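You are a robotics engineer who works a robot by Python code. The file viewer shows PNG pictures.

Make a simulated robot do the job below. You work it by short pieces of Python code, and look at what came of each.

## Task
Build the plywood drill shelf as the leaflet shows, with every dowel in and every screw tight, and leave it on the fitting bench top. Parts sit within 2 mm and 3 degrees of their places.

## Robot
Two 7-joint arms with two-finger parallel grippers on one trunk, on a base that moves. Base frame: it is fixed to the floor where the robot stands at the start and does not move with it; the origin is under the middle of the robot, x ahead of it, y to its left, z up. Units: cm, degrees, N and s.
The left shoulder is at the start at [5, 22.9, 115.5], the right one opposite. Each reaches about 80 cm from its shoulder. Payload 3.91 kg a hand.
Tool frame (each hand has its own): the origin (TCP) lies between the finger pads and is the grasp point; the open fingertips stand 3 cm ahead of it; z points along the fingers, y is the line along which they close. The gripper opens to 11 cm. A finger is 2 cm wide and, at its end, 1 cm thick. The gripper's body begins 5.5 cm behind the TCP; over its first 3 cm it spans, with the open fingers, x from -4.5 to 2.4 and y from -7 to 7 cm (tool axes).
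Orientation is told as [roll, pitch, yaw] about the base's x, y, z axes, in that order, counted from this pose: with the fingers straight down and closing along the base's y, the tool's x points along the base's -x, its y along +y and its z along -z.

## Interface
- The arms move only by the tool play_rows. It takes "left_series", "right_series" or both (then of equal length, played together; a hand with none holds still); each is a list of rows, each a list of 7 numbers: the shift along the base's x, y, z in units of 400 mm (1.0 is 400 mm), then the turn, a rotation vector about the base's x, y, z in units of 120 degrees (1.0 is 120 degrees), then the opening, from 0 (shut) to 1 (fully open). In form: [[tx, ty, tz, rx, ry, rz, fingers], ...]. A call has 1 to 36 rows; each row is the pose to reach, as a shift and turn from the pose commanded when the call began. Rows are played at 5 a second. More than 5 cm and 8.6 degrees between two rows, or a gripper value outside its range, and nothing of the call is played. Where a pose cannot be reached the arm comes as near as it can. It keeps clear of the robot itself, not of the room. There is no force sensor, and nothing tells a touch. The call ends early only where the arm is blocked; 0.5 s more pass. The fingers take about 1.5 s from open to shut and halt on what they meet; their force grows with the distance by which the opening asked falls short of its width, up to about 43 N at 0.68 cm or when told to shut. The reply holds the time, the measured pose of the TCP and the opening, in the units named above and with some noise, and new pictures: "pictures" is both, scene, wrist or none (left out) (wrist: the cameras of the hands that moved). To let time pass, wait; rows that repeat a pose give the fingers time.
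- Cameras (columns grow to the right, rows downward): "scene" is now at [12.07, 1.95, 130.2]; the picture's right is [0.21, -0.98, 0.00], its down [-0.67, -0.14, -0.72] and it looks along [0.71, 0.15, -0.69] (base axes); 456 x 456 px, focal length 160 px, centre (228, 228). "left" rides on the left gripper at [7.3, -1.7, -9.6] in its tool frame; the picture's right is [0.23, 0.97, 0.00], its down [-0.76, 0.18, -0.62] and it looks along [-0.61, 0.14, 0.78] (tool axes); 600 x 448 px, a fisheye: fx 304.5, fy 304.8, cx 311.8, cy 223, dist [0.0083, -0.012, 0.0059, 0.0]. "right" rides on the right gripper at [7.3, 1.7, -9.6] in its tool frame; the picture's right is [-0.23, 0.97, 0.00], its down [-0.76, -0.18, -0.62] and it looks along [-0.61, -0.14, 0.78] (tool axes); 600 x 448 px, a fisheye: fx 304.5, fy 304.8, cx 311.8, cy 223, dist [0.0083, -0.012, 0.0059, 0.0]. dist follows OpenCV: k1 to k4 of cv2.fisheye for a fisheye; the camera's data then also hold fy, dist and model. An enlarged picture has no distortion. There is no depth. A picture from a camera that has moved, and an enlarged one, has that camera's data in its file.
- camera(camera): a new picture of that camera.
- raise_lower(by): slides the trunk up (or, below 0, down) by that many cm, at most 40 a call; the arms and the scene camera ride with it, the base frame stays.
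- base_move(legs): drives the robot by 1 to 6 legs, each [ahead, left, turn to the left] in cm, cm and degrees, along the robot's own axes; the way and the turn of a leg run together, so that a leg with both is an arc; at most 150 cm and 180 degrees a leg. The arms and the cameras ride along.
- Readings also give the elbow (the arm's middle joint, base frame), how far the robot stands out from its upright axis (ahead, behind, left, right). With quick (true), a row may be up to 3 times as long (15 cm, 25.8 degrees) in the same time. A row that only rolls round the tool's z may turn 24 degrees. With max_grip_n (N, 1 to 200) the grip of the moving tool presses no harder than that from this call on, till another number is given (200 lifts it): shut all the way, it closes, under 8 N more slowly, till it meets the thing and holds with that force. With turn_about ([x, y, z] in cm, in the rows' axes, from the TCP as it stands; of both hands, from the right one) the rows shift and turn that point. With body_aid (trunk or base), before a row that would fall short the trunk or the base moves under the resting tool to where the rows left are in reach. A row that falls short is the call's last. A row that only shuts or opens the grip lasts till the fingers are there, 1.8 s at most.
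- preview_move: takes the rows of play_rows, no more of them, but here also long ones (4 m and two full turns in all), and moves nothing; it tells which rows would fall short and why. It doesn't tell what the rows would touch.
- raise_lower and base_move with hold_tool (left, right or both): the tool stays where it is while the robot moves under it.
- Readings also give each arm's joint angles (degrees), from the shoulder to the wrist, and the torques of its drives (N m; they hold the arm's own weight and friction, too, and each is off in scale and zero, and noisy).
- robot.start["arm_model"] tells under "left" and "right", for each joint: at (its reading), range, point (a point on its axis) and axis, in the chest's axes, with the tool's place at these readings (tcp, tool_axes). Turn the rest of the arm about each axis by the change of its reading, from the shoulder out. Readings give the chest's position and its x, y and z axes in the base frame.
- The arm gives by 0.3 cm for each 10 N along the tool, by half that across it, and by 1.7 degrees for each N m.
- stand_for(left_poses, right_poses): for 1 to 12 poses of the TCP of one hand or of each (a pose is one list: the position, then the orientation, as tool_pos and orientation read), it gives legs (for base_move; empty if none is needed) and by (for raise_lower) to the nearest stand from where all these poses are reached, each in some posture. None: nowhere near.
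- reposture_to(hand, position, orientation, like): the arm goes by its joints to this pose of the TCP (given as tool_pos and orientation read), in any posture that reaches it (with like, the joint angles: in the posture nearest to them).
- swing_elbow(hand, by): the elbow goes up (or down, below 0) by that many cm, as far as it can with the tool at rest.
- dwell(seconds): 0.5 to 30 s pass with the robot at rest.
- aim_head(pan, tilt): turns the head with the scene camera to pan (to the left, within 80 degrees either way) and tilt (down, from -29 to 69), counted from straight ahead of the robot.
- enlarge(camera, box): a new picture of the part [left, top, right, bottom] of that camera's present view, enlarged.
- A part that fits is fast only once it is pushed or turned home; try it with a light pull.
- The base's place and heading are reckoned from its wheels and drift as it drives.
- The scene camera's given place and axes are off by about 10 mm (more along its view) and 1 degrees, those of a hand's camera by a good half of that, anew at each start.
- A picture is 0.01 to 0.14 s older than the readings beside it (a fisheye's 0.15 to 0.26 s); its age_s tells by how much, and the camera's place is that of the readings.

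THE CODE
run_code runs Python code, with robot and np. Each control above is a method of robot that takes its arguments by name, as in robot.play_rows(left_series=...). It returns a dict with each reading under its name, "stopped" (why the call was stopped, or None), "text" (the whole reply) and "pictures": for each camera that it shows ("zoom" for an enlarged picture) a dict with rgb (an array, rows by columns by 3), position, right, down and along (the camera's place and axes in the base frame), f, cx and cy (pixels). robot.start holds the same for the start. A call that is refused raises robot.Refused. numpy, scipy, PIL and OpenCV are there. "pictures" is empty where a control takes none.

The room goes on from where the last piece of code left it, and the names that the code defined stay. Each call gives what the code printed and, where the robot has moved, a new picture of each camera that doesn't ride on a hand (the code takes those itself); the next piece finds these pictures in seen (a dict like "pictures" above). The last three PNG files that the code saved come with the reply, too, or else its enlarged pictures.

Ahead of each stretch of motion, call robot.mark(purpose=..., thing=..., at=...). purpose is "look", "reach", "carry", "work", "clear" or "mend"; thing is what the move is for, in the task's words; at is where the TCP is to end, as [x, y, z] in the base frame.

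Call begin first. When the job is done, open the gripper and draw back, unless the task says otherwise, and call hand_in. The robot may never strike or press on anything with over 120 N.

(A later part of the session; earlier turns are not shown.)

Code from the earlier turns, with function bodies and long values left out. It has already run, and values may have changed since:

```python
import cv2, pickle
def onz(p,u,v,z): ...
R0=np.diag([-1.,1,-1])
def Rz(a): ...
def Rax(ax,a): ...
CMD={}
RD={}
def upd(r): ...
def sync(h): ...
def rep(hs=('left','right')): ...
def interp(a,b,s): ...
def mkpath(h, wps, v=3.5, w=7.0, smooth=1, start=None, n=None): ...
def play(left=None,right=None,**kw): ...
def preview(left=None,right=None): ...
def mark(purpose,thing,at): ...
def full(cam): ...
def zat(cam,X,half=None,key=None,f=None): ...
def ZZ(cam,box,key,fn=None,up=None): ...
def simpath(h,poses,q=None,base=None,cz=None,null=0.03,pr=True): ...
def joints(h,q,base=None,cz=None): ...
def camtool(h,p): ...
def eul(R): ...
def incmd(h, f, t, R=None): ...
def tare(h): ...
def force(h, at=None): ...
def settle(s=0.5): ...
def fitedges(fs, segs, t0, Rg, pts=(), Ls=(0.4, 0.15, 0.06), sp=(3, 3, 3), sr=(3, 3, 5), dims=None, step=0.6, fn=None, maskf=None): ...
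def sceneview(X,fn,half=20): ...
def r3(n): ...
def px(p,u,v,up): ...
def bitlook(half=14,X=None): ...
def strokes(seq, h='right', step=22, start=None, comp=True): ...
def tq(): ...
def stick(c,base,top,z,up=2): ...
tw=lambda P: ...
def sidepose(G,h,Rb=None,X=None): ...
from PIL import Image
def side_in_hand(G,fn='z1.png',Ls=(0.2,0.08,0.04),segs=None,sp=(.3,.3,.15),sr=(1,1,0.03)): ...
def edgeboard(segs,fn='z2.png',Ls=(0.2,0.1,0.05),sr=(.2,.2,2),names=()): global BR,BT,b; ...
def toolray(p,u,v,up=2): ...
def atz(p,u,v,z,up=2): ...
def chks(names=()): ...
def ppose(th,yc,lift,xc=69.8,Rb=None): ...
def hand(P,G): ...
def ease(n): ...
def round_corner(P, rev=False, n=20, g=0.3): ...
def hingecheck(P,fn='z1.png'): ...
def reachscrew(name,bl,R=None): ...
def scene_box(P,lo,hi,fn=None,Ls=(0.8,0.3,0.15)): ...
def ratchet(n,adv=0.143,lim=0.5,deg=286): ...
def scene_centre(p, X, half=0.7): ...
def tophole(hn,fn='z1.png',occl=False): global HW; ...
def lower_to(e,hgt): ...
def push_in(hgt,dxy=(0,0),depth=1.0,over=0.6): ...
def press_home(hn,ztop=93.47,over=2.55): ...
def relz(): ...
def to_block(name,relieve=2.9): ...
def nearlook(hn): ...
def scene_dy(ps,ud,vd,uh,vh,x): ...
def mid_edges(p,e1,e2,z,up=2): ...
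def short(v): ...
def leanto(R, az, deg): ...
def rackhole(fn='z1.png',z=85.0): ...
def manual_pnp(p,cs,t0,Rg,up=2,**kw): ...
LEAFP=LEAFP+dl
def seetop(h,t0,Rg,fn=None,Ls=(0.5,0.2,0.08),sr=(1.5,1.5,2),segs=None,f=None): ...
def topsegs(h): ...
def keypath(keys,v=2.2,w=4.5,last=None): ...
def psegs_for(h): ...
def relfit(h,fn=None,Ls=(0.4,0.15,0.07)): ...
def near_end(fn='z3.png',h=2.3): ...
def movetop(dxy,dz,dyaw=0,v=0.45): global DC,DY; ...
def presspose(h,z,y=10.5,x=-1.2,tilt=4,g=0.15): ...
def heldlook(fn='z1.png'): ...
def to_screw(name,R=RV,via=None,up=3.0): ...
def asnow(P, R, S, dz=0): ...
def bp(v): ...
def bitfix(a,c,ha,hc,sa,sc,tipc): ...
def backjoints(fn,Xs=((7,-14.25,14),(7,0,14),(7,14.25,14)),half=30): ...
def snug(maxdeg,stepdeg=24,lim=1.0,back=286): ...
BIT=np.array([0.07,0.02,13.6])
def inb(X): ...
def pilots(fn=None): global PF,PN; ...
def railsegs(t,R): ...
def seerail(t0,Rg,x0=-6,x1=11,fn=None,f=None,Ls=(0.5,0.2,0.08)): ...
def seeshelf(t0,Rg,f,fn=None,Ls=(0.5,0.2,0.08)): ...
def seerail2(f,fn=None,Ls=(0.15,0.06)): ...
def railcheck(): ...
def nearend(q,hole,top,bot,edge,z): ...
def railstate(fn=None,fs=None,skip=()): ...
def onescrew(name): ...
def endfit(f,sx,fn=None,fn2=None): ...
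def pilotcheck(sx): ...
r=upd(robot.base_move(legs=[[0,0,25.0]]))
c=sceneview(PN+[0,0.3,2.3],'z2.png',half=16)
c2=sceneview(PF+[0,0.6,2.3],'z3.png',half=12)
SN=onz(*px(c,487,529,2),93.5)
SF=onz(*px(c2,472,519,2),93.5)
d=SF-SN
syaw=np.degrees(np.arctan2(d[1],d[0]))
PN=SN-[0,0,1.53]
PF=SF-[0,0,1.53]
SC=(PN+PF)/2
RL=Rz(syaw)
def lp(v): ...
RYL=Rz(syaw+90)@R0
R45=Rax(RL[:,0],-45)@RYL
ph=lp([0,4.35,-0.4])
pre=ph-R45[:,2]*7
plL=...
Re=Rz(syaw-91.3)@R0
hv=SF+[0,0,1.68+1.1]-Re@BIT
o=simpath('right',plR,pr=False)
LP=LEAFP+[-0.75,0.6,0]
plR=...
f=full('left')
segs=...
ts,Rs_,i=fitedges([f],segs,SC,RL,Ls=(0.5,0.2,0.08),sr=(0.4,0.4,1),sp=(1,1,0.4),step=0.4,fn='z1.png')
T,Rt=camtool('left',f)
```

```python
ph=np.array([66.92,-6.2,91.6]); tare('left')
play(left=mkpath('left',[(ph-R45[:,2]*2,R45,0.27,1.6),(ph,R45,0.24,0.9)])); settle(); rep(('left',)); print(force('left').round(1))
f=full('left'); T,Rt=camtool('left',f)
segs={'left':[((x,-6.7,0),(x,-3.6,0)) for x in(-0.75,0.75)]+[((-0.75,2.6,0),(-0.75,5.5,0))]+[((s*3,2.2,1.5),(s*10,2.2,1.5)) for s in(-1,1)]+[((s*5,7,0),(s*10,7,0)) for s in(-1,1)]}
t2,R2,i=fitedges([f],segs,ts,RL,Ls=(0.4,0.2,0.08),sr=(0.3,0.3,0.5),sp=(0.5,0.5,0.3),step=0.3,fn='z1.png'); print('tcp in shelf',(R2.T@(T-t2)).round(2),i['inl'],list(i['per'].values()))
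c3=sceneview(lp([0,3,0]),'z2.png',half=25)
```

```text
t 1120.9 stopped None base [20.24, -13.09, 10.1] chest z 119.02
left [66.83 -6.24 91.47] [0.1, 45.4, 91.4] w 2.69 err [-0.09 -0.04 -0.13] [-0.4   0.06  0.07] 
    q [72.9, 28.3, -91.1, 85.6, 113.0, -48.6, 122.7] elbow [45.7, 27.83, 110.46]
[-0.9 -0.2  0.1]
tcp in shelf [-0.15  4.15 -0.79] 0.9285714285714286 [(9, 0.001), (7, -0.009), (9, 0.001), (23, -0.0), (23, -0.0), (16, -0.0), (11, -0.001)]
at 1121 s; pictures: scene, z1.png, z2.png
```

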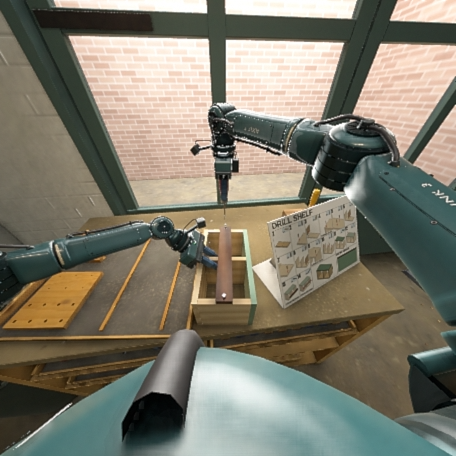

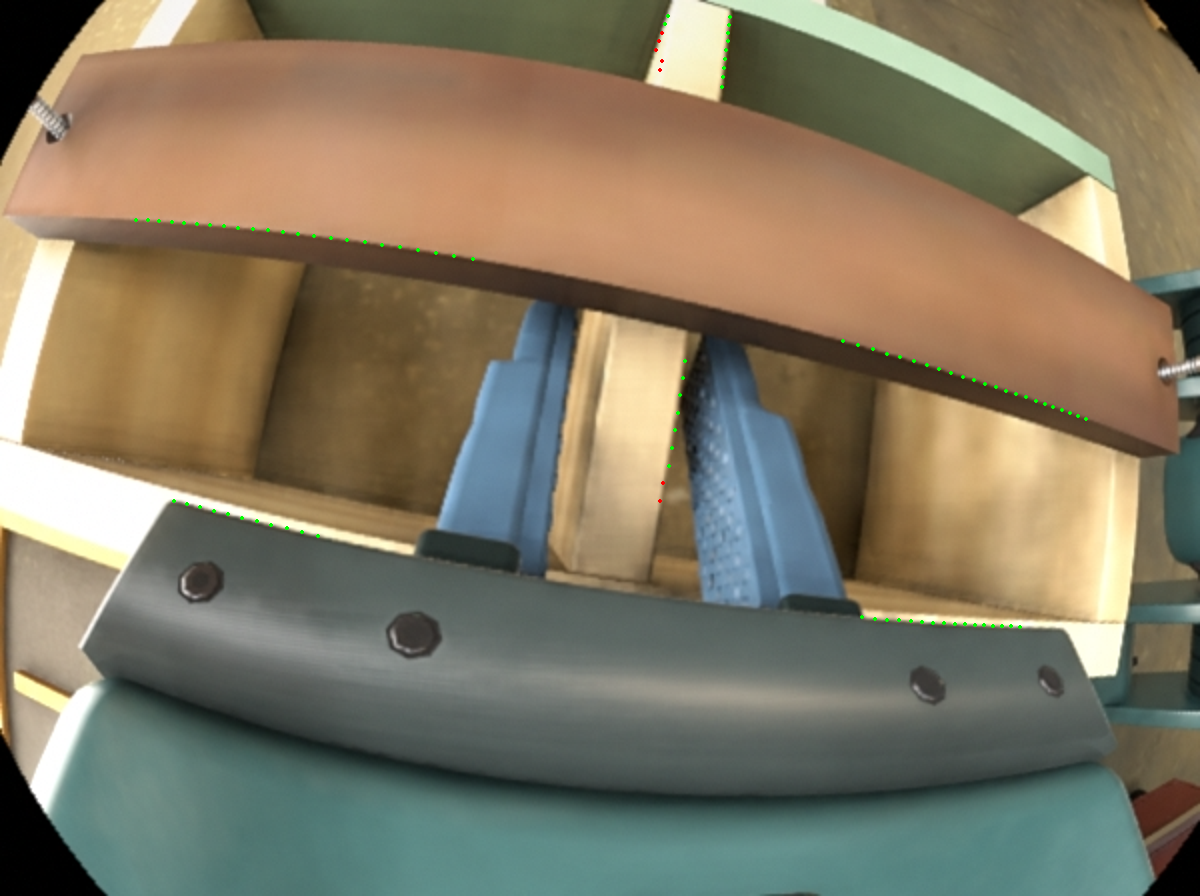

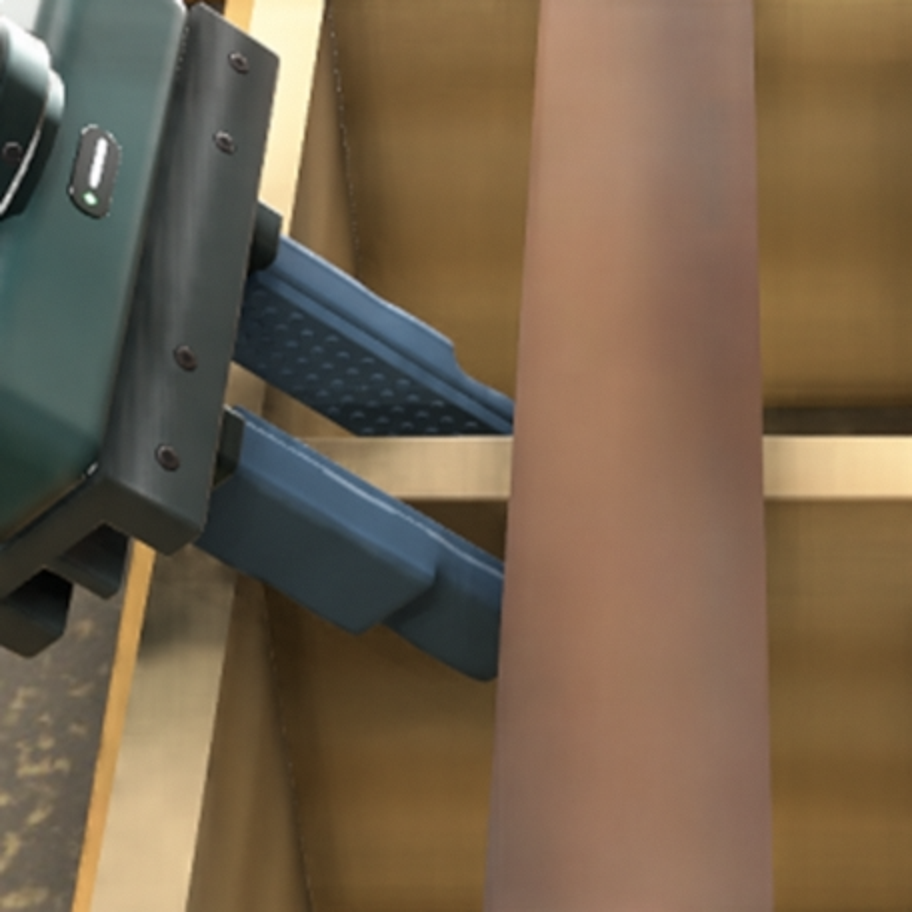

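```python
ph=ph+[0.08,0,0]; mark('work','rail screw',SF+[0,0,13.2]); play(left=[[ph,R45,0.18],[ph,R45,0.13],[ph,R45,0.06],[ph,R45,0]]); settle(); rep(); print(force('left').round(1)); tare('left'); tare('right')
a,c=bitlook(half=10,X=SF+[0,0,2.0]); c2=sceneview(SN+[0,0,0.8],'z3.png',half=16)
```

```text
t 1123.0 stopped None base [20.24, -13.09, 10.1] chest z 119.02
left [66.88 -6.23 91.47] [0.1, 45.3, 91.3] w 1.48 err [-0.12 -0.03 -0.13] [-0.3   0.06 -0.03] 
    q [72.9, 28.2, -91.0, 85.4, 113.0, -48.8, 122.6] elbow [45.64, 28.04, 110.64]
right [ 80.94 -10.12 109.86] [0.2, 0.0, -90.0] w 2.66 err [-0.24  0.14 -0.02] [-0.   -0.2   0.04] 
    q [102.7, 6.8, -96.4, 44.6, -77.8, 95.5, -42.4] elbow [59.38, -30.86, 125.62]
[-0.8 -0.7  0.2]
at 1123 s; pictures: scene, z1.png, z2.png, z3.png
```

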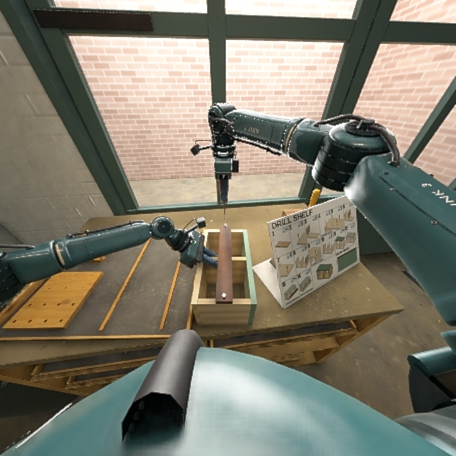

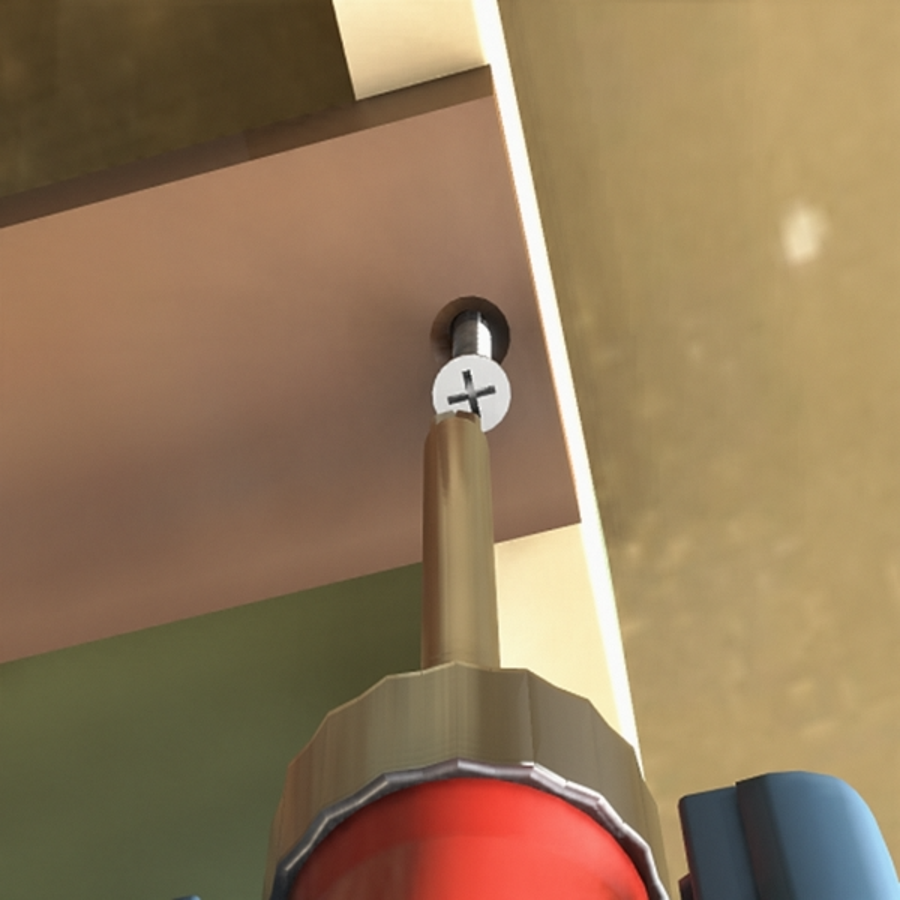

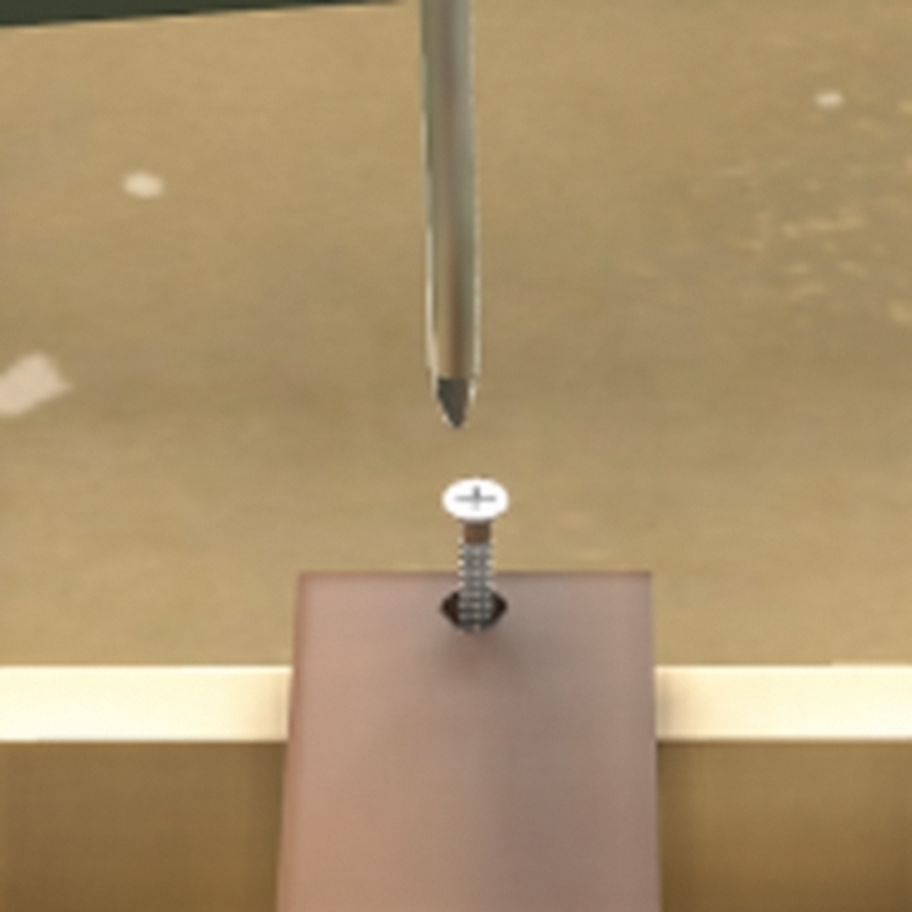

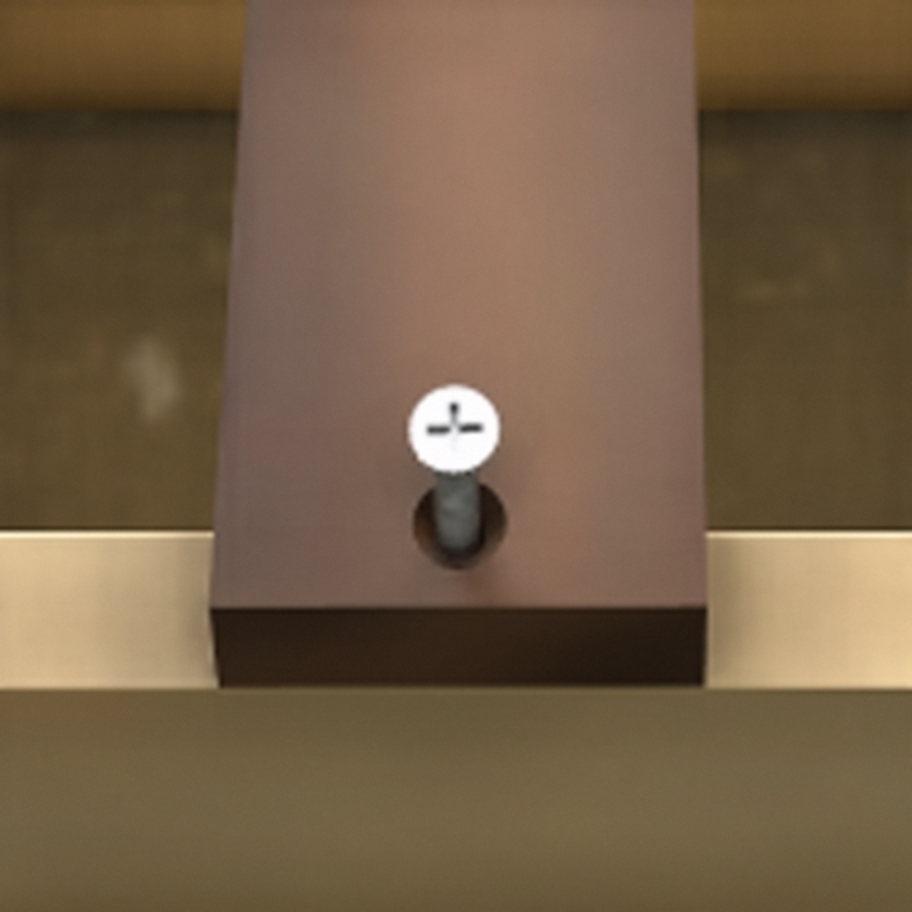

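```python
a2=ZZ('right',[305,106,329,130],'r2','z1.png',1.5)
q=zat('scene',SF+[0,0,3.1],half=3); Image.fromarray(cv2.resize(q['rgb'],None,fx=2,fy=2,interpolation=cv2.INTER_CUBIC)).save('z2.png')
Hd,Tp,b,Rt=bitfix(a,c,(471.5,394),(475.5,499),(456.5,440),(454,376),(456,428))
```

```text
head [ 81.2  -10.27  95.21] [0.011, 0.011] shoulder [ 81.06 -10.05  97.15] [0.015, 0.015] tip [ 81.07 -10.05  96.37] len 0.78 in tool [ 0.06  0.02 13.6 ] head-tip [ 0.13 -0.22 -1.17]
at 1123 s; pictures: z1.png, z2.png
```

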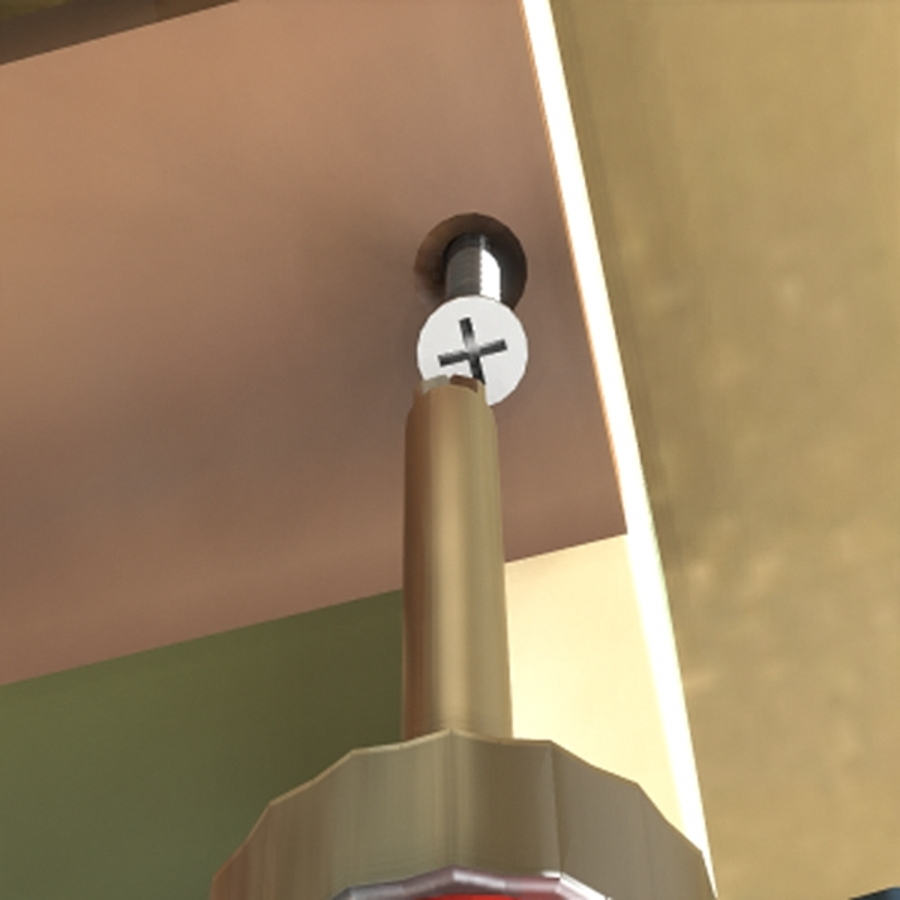

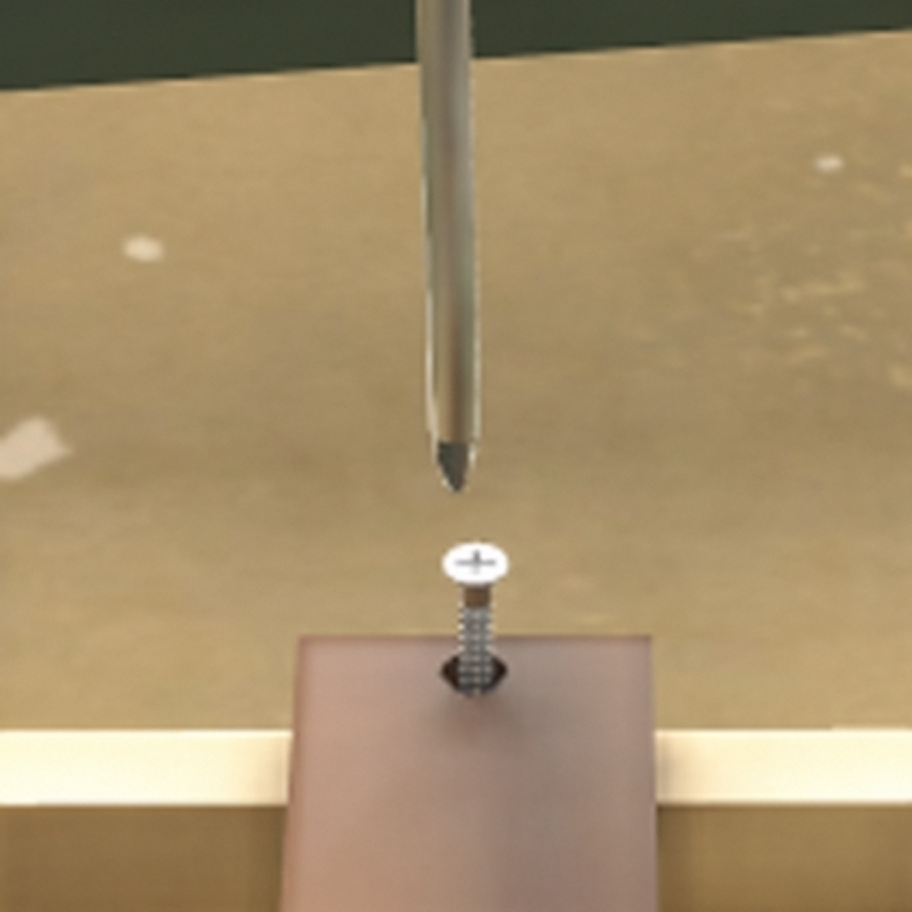

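```python
BIT=np.array([0.06,0.02,13.6]); p0,Rc,_=CMD['right']; tip=p0+Rc@BIT+[0.02,-0.15,-1.0]; R1=Rz(-32)@Rc
play(right=mkpath('right',[(tip-R1@BIT,R1,0)],v=0.4,w=8)); settle(); rep(('right',)); a,c=bitlook(half=10,X=SF+[0,0,2.0])
```

```text
t 1125.0 stopped None base [20.24, -13.09, 10.1] chest z 119.25
right [ 81.01 -10.31 109.15] [0.1, 0.0, -122.2] w 2.66 err [-0.16  0.08  0.27] [-0.05 -0.08 -0.16] 
    q [102.7, 7.4, -99.1, 45.8, -75.9, 93.5, -10.0] elbow [59.64, -31.12, 126.03]
at 1125 s; pictures: scene, z1.png, z2.png
```

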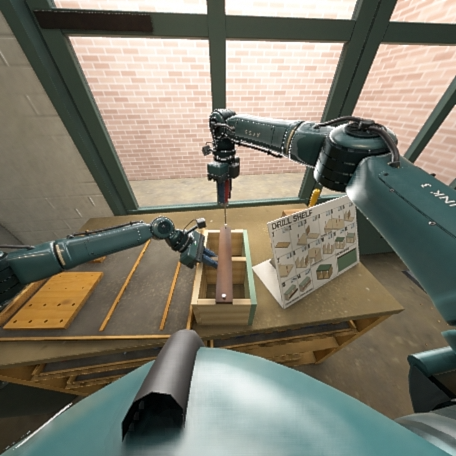

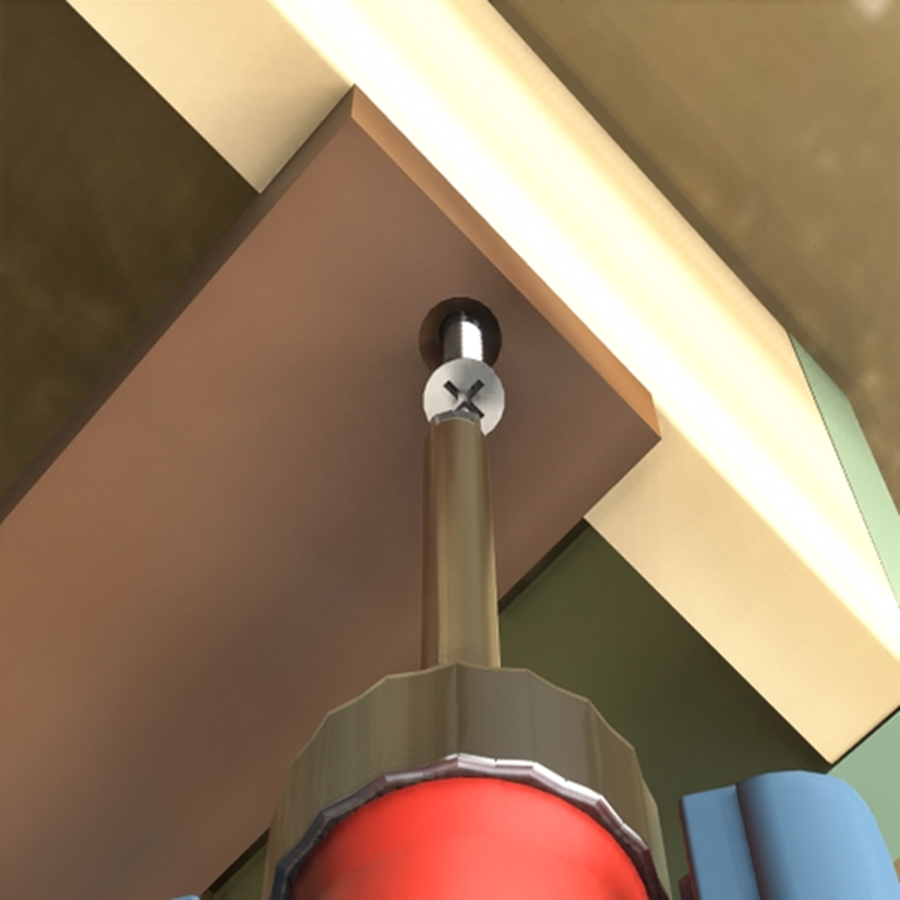

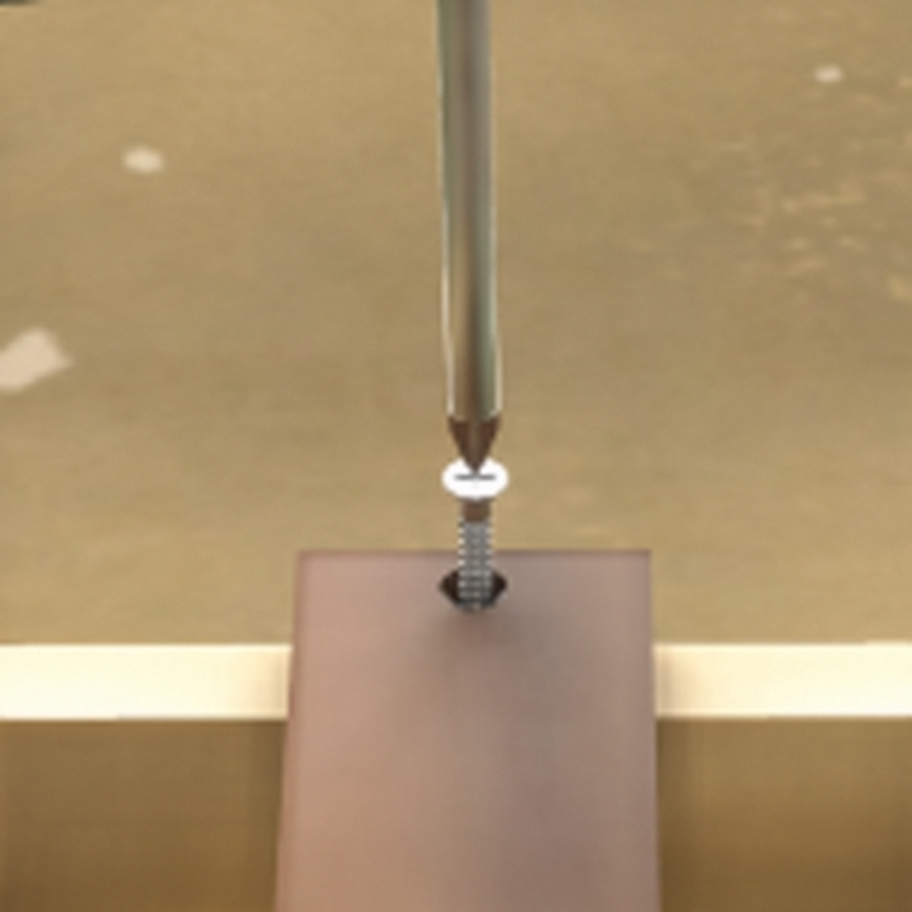

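```python
Hd,Tp,b,Rt=bitfix(a,c,(464,399),(475,478),(456.5,440),(474.5,416),(476,472)); d=Hd-Tp
if np.linalg.norm(d[:2])<0.2:
    tare('right'); p0,Rc,_=CMD['right']; e=np.array(RD['right_tool_pos'])-p0
    dd=np.array([d[0]+0.3*e[0],d[1]+0.3*e[1],0]); dz=d[2]-0.42+0.5*e[2]
    play(right=mkpath('right',[(p0+dd+[0,0,-0.05],None,0,0.15),(p0+dd+[0,0,dz],None,0,0.3)],smooth=0)); tq(); rep(('right',)); a,c=bitlook(half=10,X=SF+[0,0,2.0])
```

```text
head [ 81.3  -10.28  95.14] [0.025, 0.025] shoulder [ 81.2  -10.27  96.15] [0.01, 0.01] tip [ 81.2  -10.28  95.3 ] len 0.86 in tool [ 0.02  0.01 13.78] head-tip [ 0.1  -0.   -0.16]
J7 -10 tq7 -0.01 z 108.54 Fr [-0.2 -0.4 -0.7] Fl [-0.2  0.7 -0.9] yaw err 0.1
t 1125.8 stopped None base [20.24, -13.09, 10.1] chest z 119.25
right [ 81.05 -10.21 108.54] [0.1, 0.0, -122.1] w 2.66 err [-0.17  0.16  0.1 ] [-0.05 -0.08 -0.06] 
    q [102.3, 7.3, -99.3, 45.8, -76.1, 93.1, -10.0] elbow [59.64, -31.09, 125.58]
at 1126 s; pictures: scene, z1.png, z2.png
```

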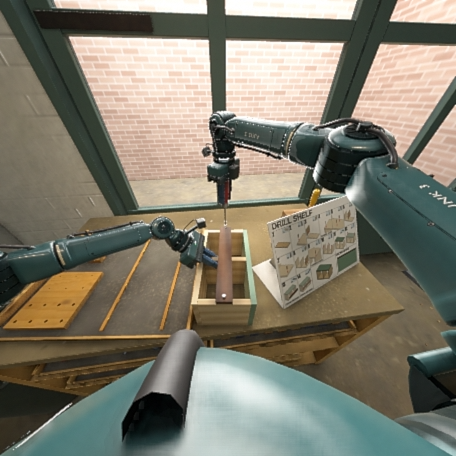

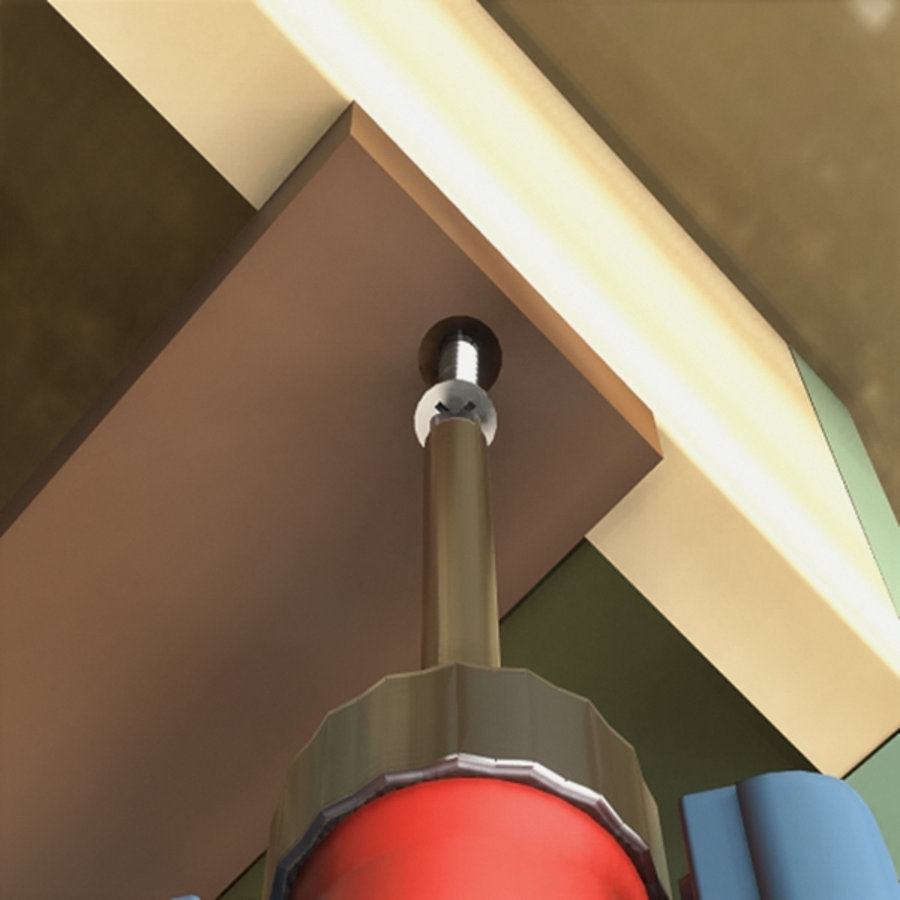

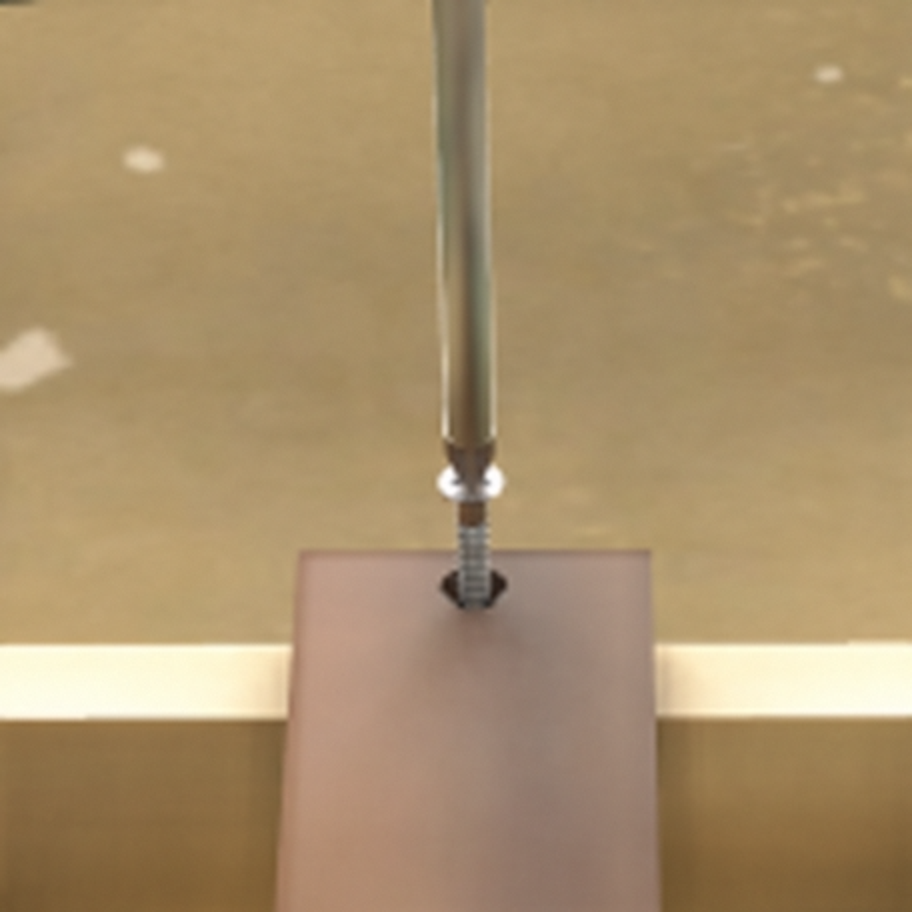

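```python
play(right=strokes([(0,0.85),(148,0.1)],step=23.9)); tq(); c0=sceneview(SF+[0,0,1.5],'z2.png',half=10)
if force('right',BIT)[2]>-22 and RD['right_joint torques'][6]<0.4: ratchet(2,adv=0.143)
c=sceneview(SF+[0,0,1.5],'z1.png',half=10)
```

```text
J7 136 tq7 0.14 z 108.34 Fr [  0.8  -0.4 -14.7] Fl [-3.1  0.4  1. ] yaw err 0.1
J7 136 tq7 0.19 z 108.2 Fr [  1.6   1.1 -14.6] Fl [-2.8  0.1  0.7] yaw err -0.2
J7 137 tq7 0.2 z 108.11 Fr [  0.2  -0.3 -12.9] Fl [-2.8  0.1  0.8] yaw err -0.1
at 1139 s; pictures: scene, z2.png, z1.png
```

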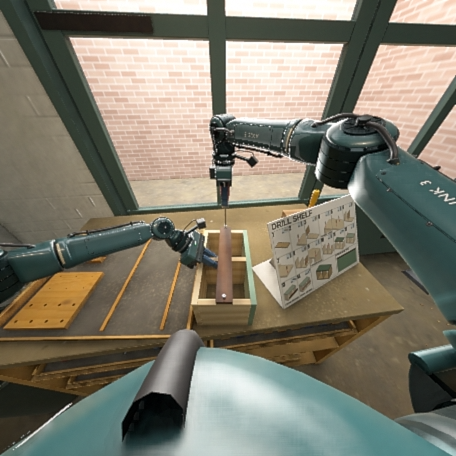

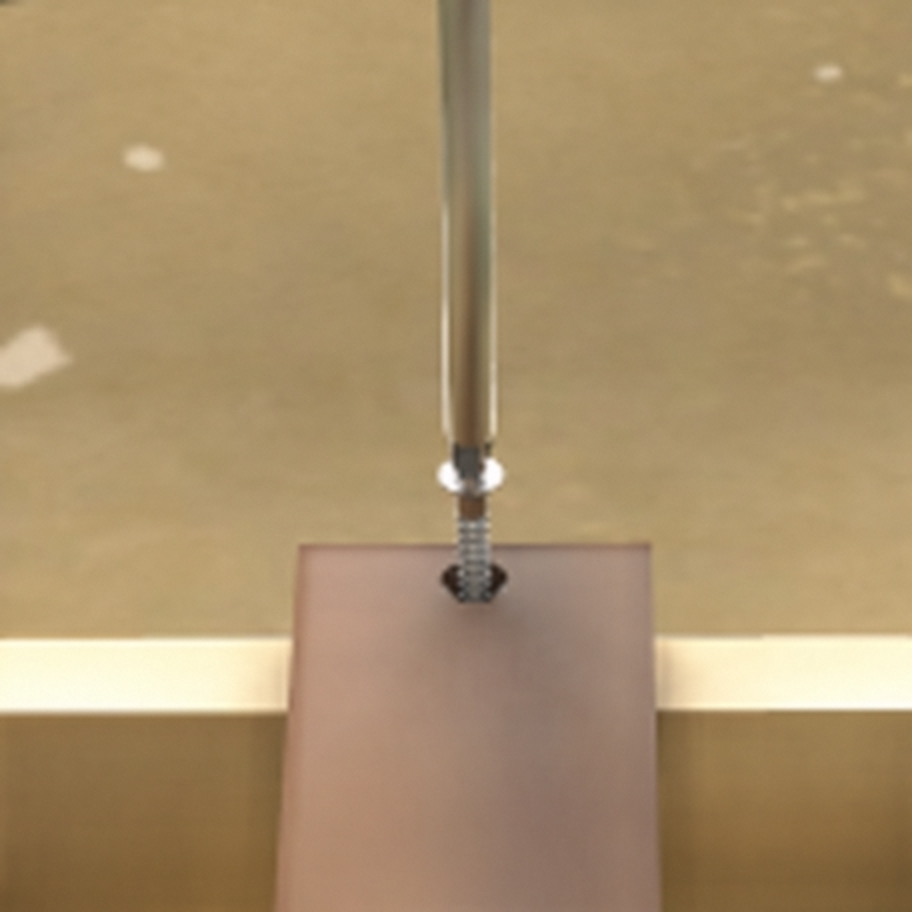

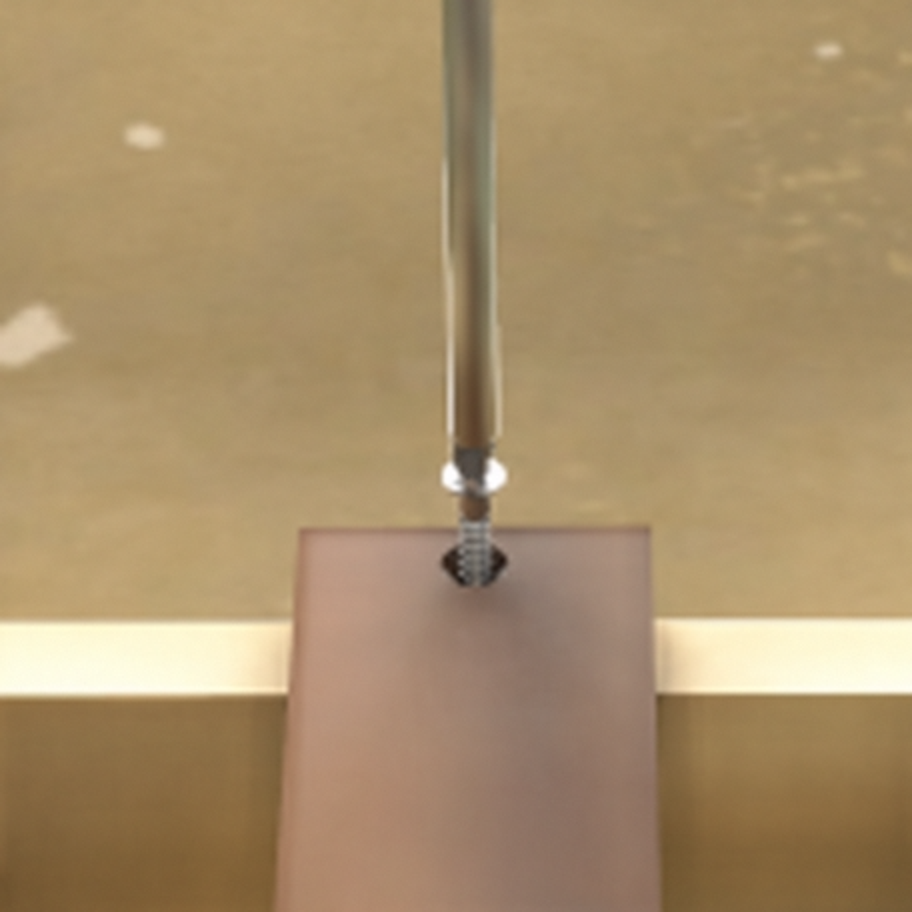

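```python
print(stick(c0,(474,580),(471,474),93.5),stick(c,(474,563),(474,476),93.5))
ratchet(6,adv=0.19); c=sceneview(SF+[0,0,1.5],'z1.png',half=10); c2=sceneview(SN+[0,0,0.8],'z2.png',half=16)
```

```text
[-0.    0.01  1.66] [ 0.   -0.02  1.37]
J7 136 tq7 0.29 z 107.99 Fr [  0.3  -0.3 -14.4] Fl [-2.9  0.4  1.1] yaw err -0.5
J7 136 tq7 0.3 z 107.87 Fr [  0.6   0.3 -14. ] Fl [ 0.8 -1.3  1.7] yaw err -0.2
J7 136 tq7 0.36 z 107.75 Fr [  0.9  -0.4 -15.3] Fl [ 0.4 -0.7  1.4] yaw err -0.6
J7 137 tq7 0.26 z 107.52 Fr [  0.8  -0.1 -17.6] Fl [ 0.5 -1.   2.4] yaw err -0.3
J7 137 tq7 0.39 z 107.44 Fr [  0.4  -0.5 -16.9] Fl [ 0.5 -0.9  2.2] yaw err -0.5
J7 136 tq7 0.43 z 107.28 Fr [  1.6   0.7 -17.9] Fl [-0.5 -0.5  2.8] yaw err -0.6
at 1170 s; pictures: scene, z1.png, z2.png
```

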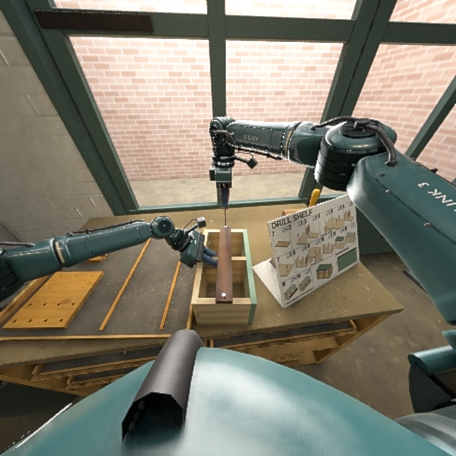

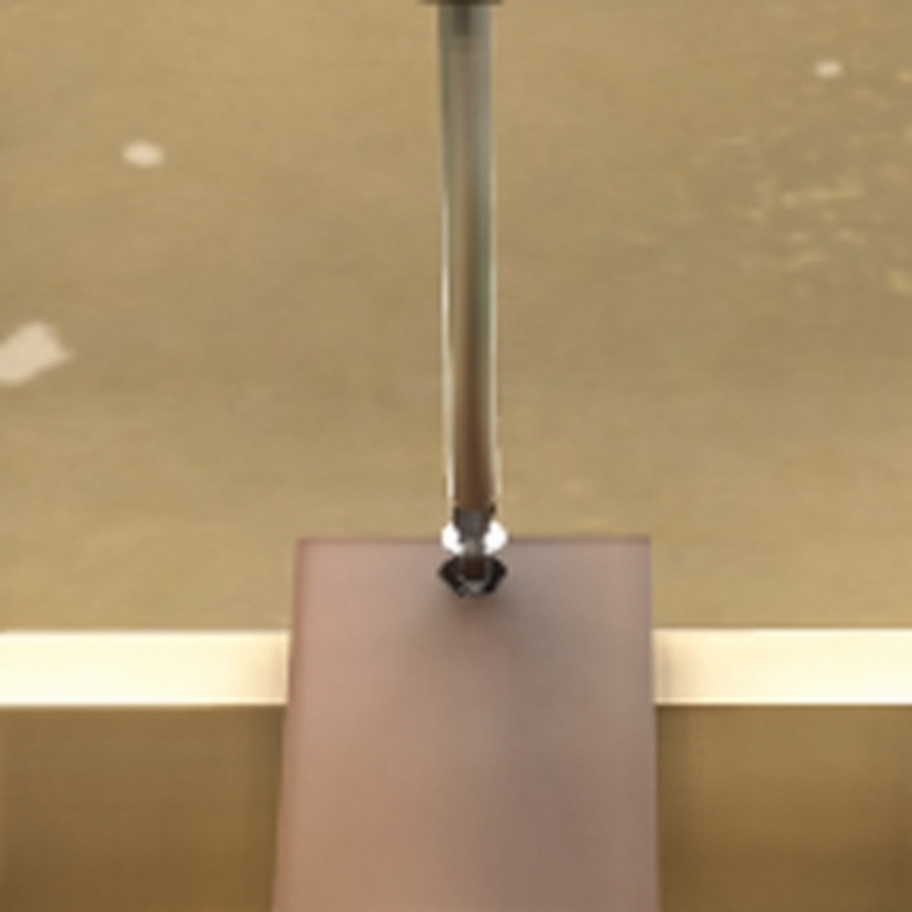

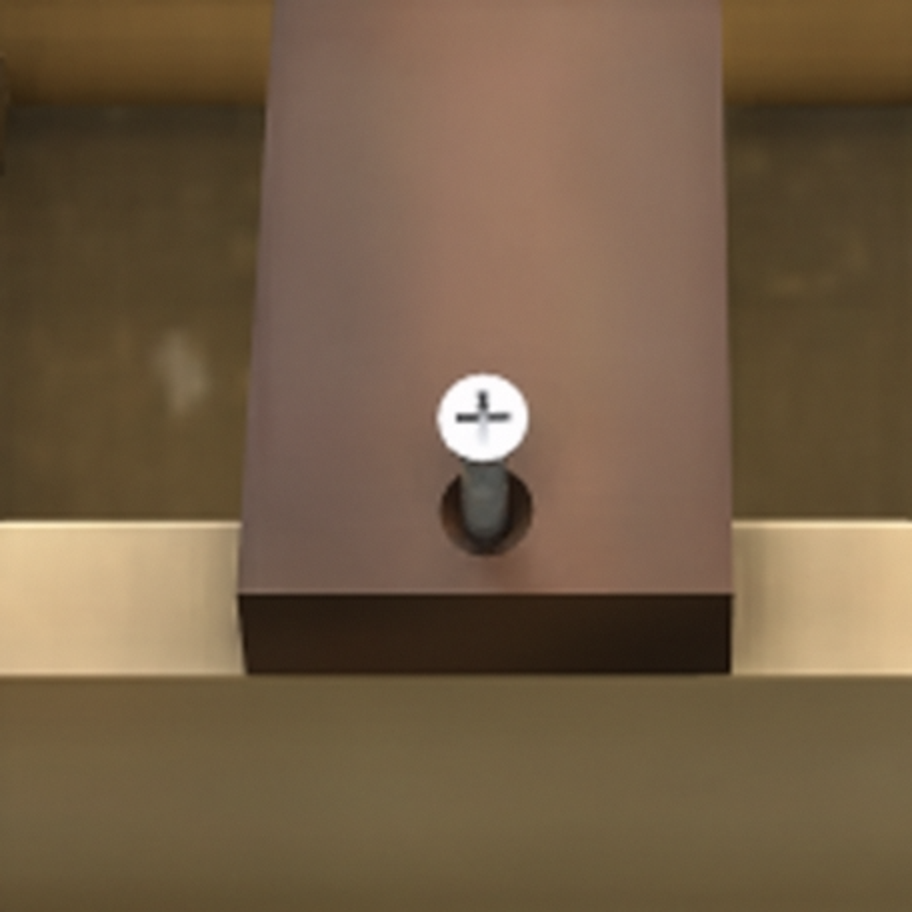

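```python
print(stick(c,(473,573),(473,537),93.5))
ratchet(3,adv=0.38,lim=0.65); c=sceneview(SF+[0,0,1.0],'z1.png',half=10)
```

```text
[ 0.   -0.01  0.57]
J7 137 tq7 0.4 z 107.19 Fr [  1.5   0.4 -22. ] Fl [-1.1 -1.   1.9] yaw err -0.7
J7 136 tq7 0.3 z 106.96 Fr [  2.6   1.1 -26.8] Fl [-2.6 -0.4  3.2] yaw err -0.6
J7 137 tq7 0.53 z 106.89 Fr [  2.2   0.2 -29.5] Fl [-2.9 -0.3  3.5] yaw err -0.6
at 1186 s; pictures: scene, z1.png
```

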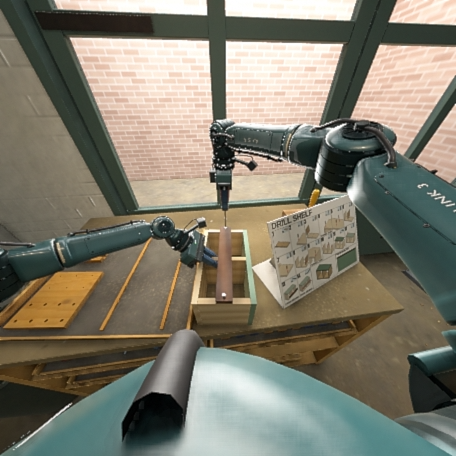

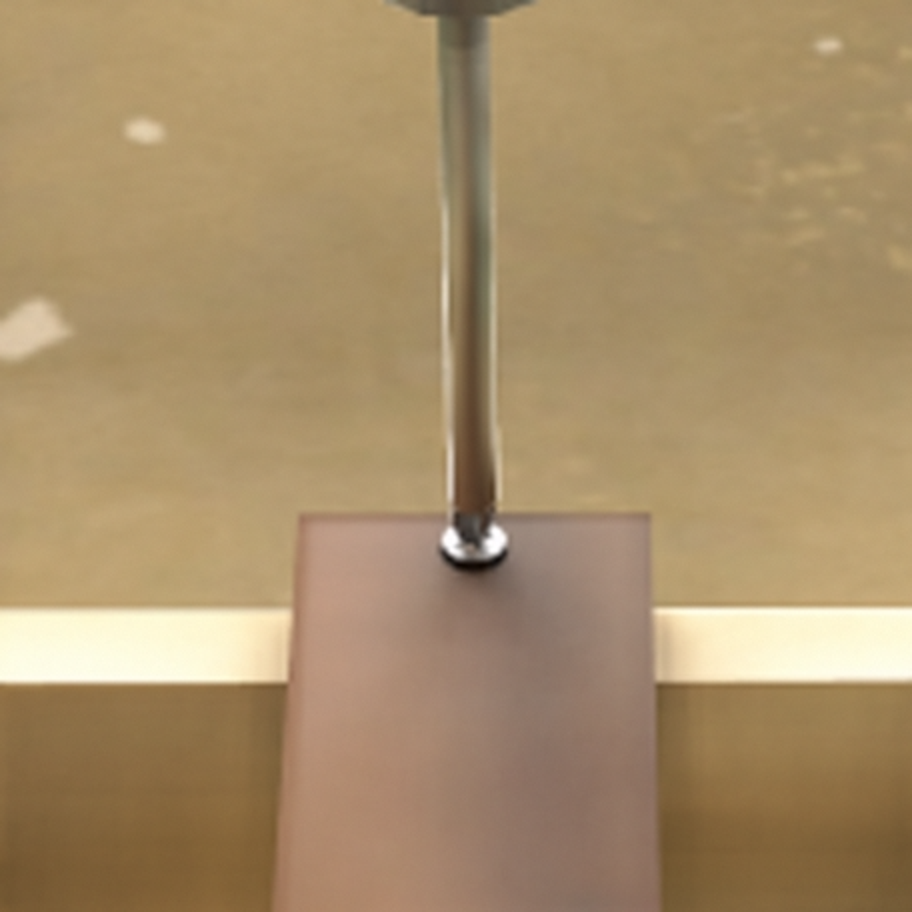

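```python
play(right=strokes([(-286,0),(190,0.25)],step=23.9)); tq()
snug(96,stepdeg=16); c=sceneview(SF+[0,0,1.0],'z1.png',half=10)
```

```text
J7 42 tq7 0.53 z 106.89 Fr [  2.5   0.4 -31.5] Fl [-2.6 -0.6  3.1] yaw err -0.5
J7 58 tq7 0.6 z 106.88 Fr [  2.5   0.3 -31.4] Fl [-3.3 -0.1  3.8] yaw err -0.6
J7 74 tq7 0.55 z 106.75 Fr [  2.1   0.2 -31.1] Fl [-3.3 -0.3  3.6] yaw err -0.7
J7 89 tq7 0.53 z 106.74 Fr [  2.6   0.5 -31.4] Fl [-2.7 -0.9  2.7] yaw err -0.8
J7 105 tq7 0.33 z 106.8 Fr [  2.6   0.7 -33.2] Fl [-3.3 -0.6  3.7] yaw err -0.8
J7 121 tq7 0.49 z 106.79 Fr [  2.8   0.4 -32.6] Fl [-3.5  0.   3.8] yaw err -0.5
J7 137 tq7 0.48 z 106.79 Fr [  3.    0.3 -32.3] Fl [-3.1 -0.1  3.8] yaw err -0.8
at 1194 s; pictures: scene, z1.png
```

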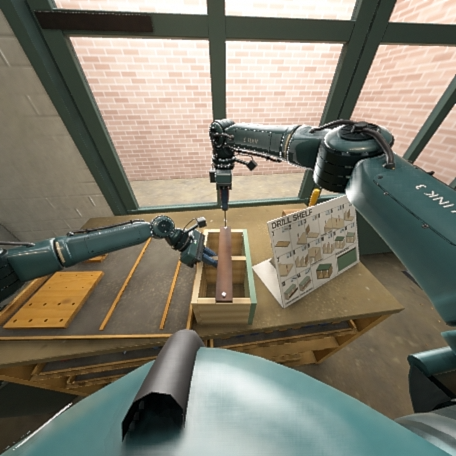

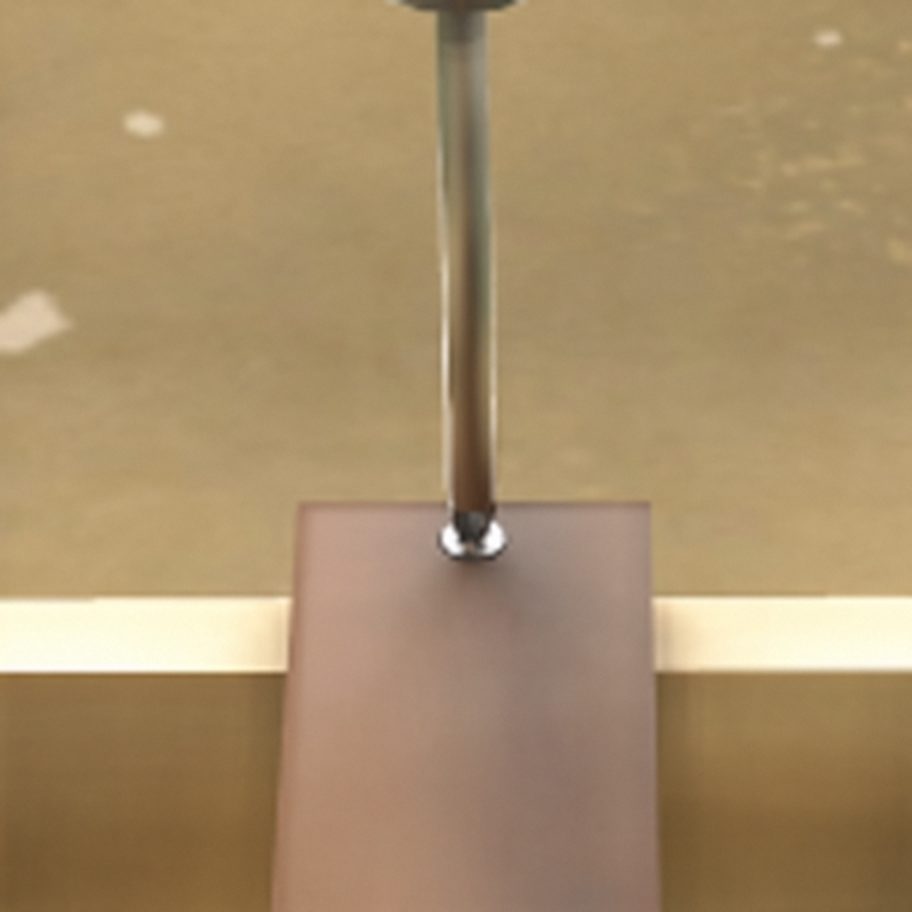

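```python
snug(236,stepdeg=16,back=239); c=sceneview(SF+[0,0,1.0],'z1.png',half=10); c2=sceneview(SN+[0,0,0.8],'z2.png',half=16)
```

```text
J7 -85 tq7 0.37 z 106.72 Fr [  2.3   0.7 -33. ] Fl [-3.5 -0.8  2.8] yaw err -0.8
J7 -69 tq7 0.67 z 106.79 Fr [  1.6   0.6 -31.8] Fl [-3.3 -0.7  2.5] yaw err -0.9
J7 -54 tq7 0.51 z 106.79 Fr [  1.5   0.3 -31.6] Fl [-2.7 -0.8  1.8] yaw err -1.4
J7 -38 tq7 1.17 z 106.72 Fr [  1.5   0.  -32.4] Fl [-3.  -0.4  2.3] yaw err -2.0
at 1199 s; pictures: scene, z1.png, z2.png
```

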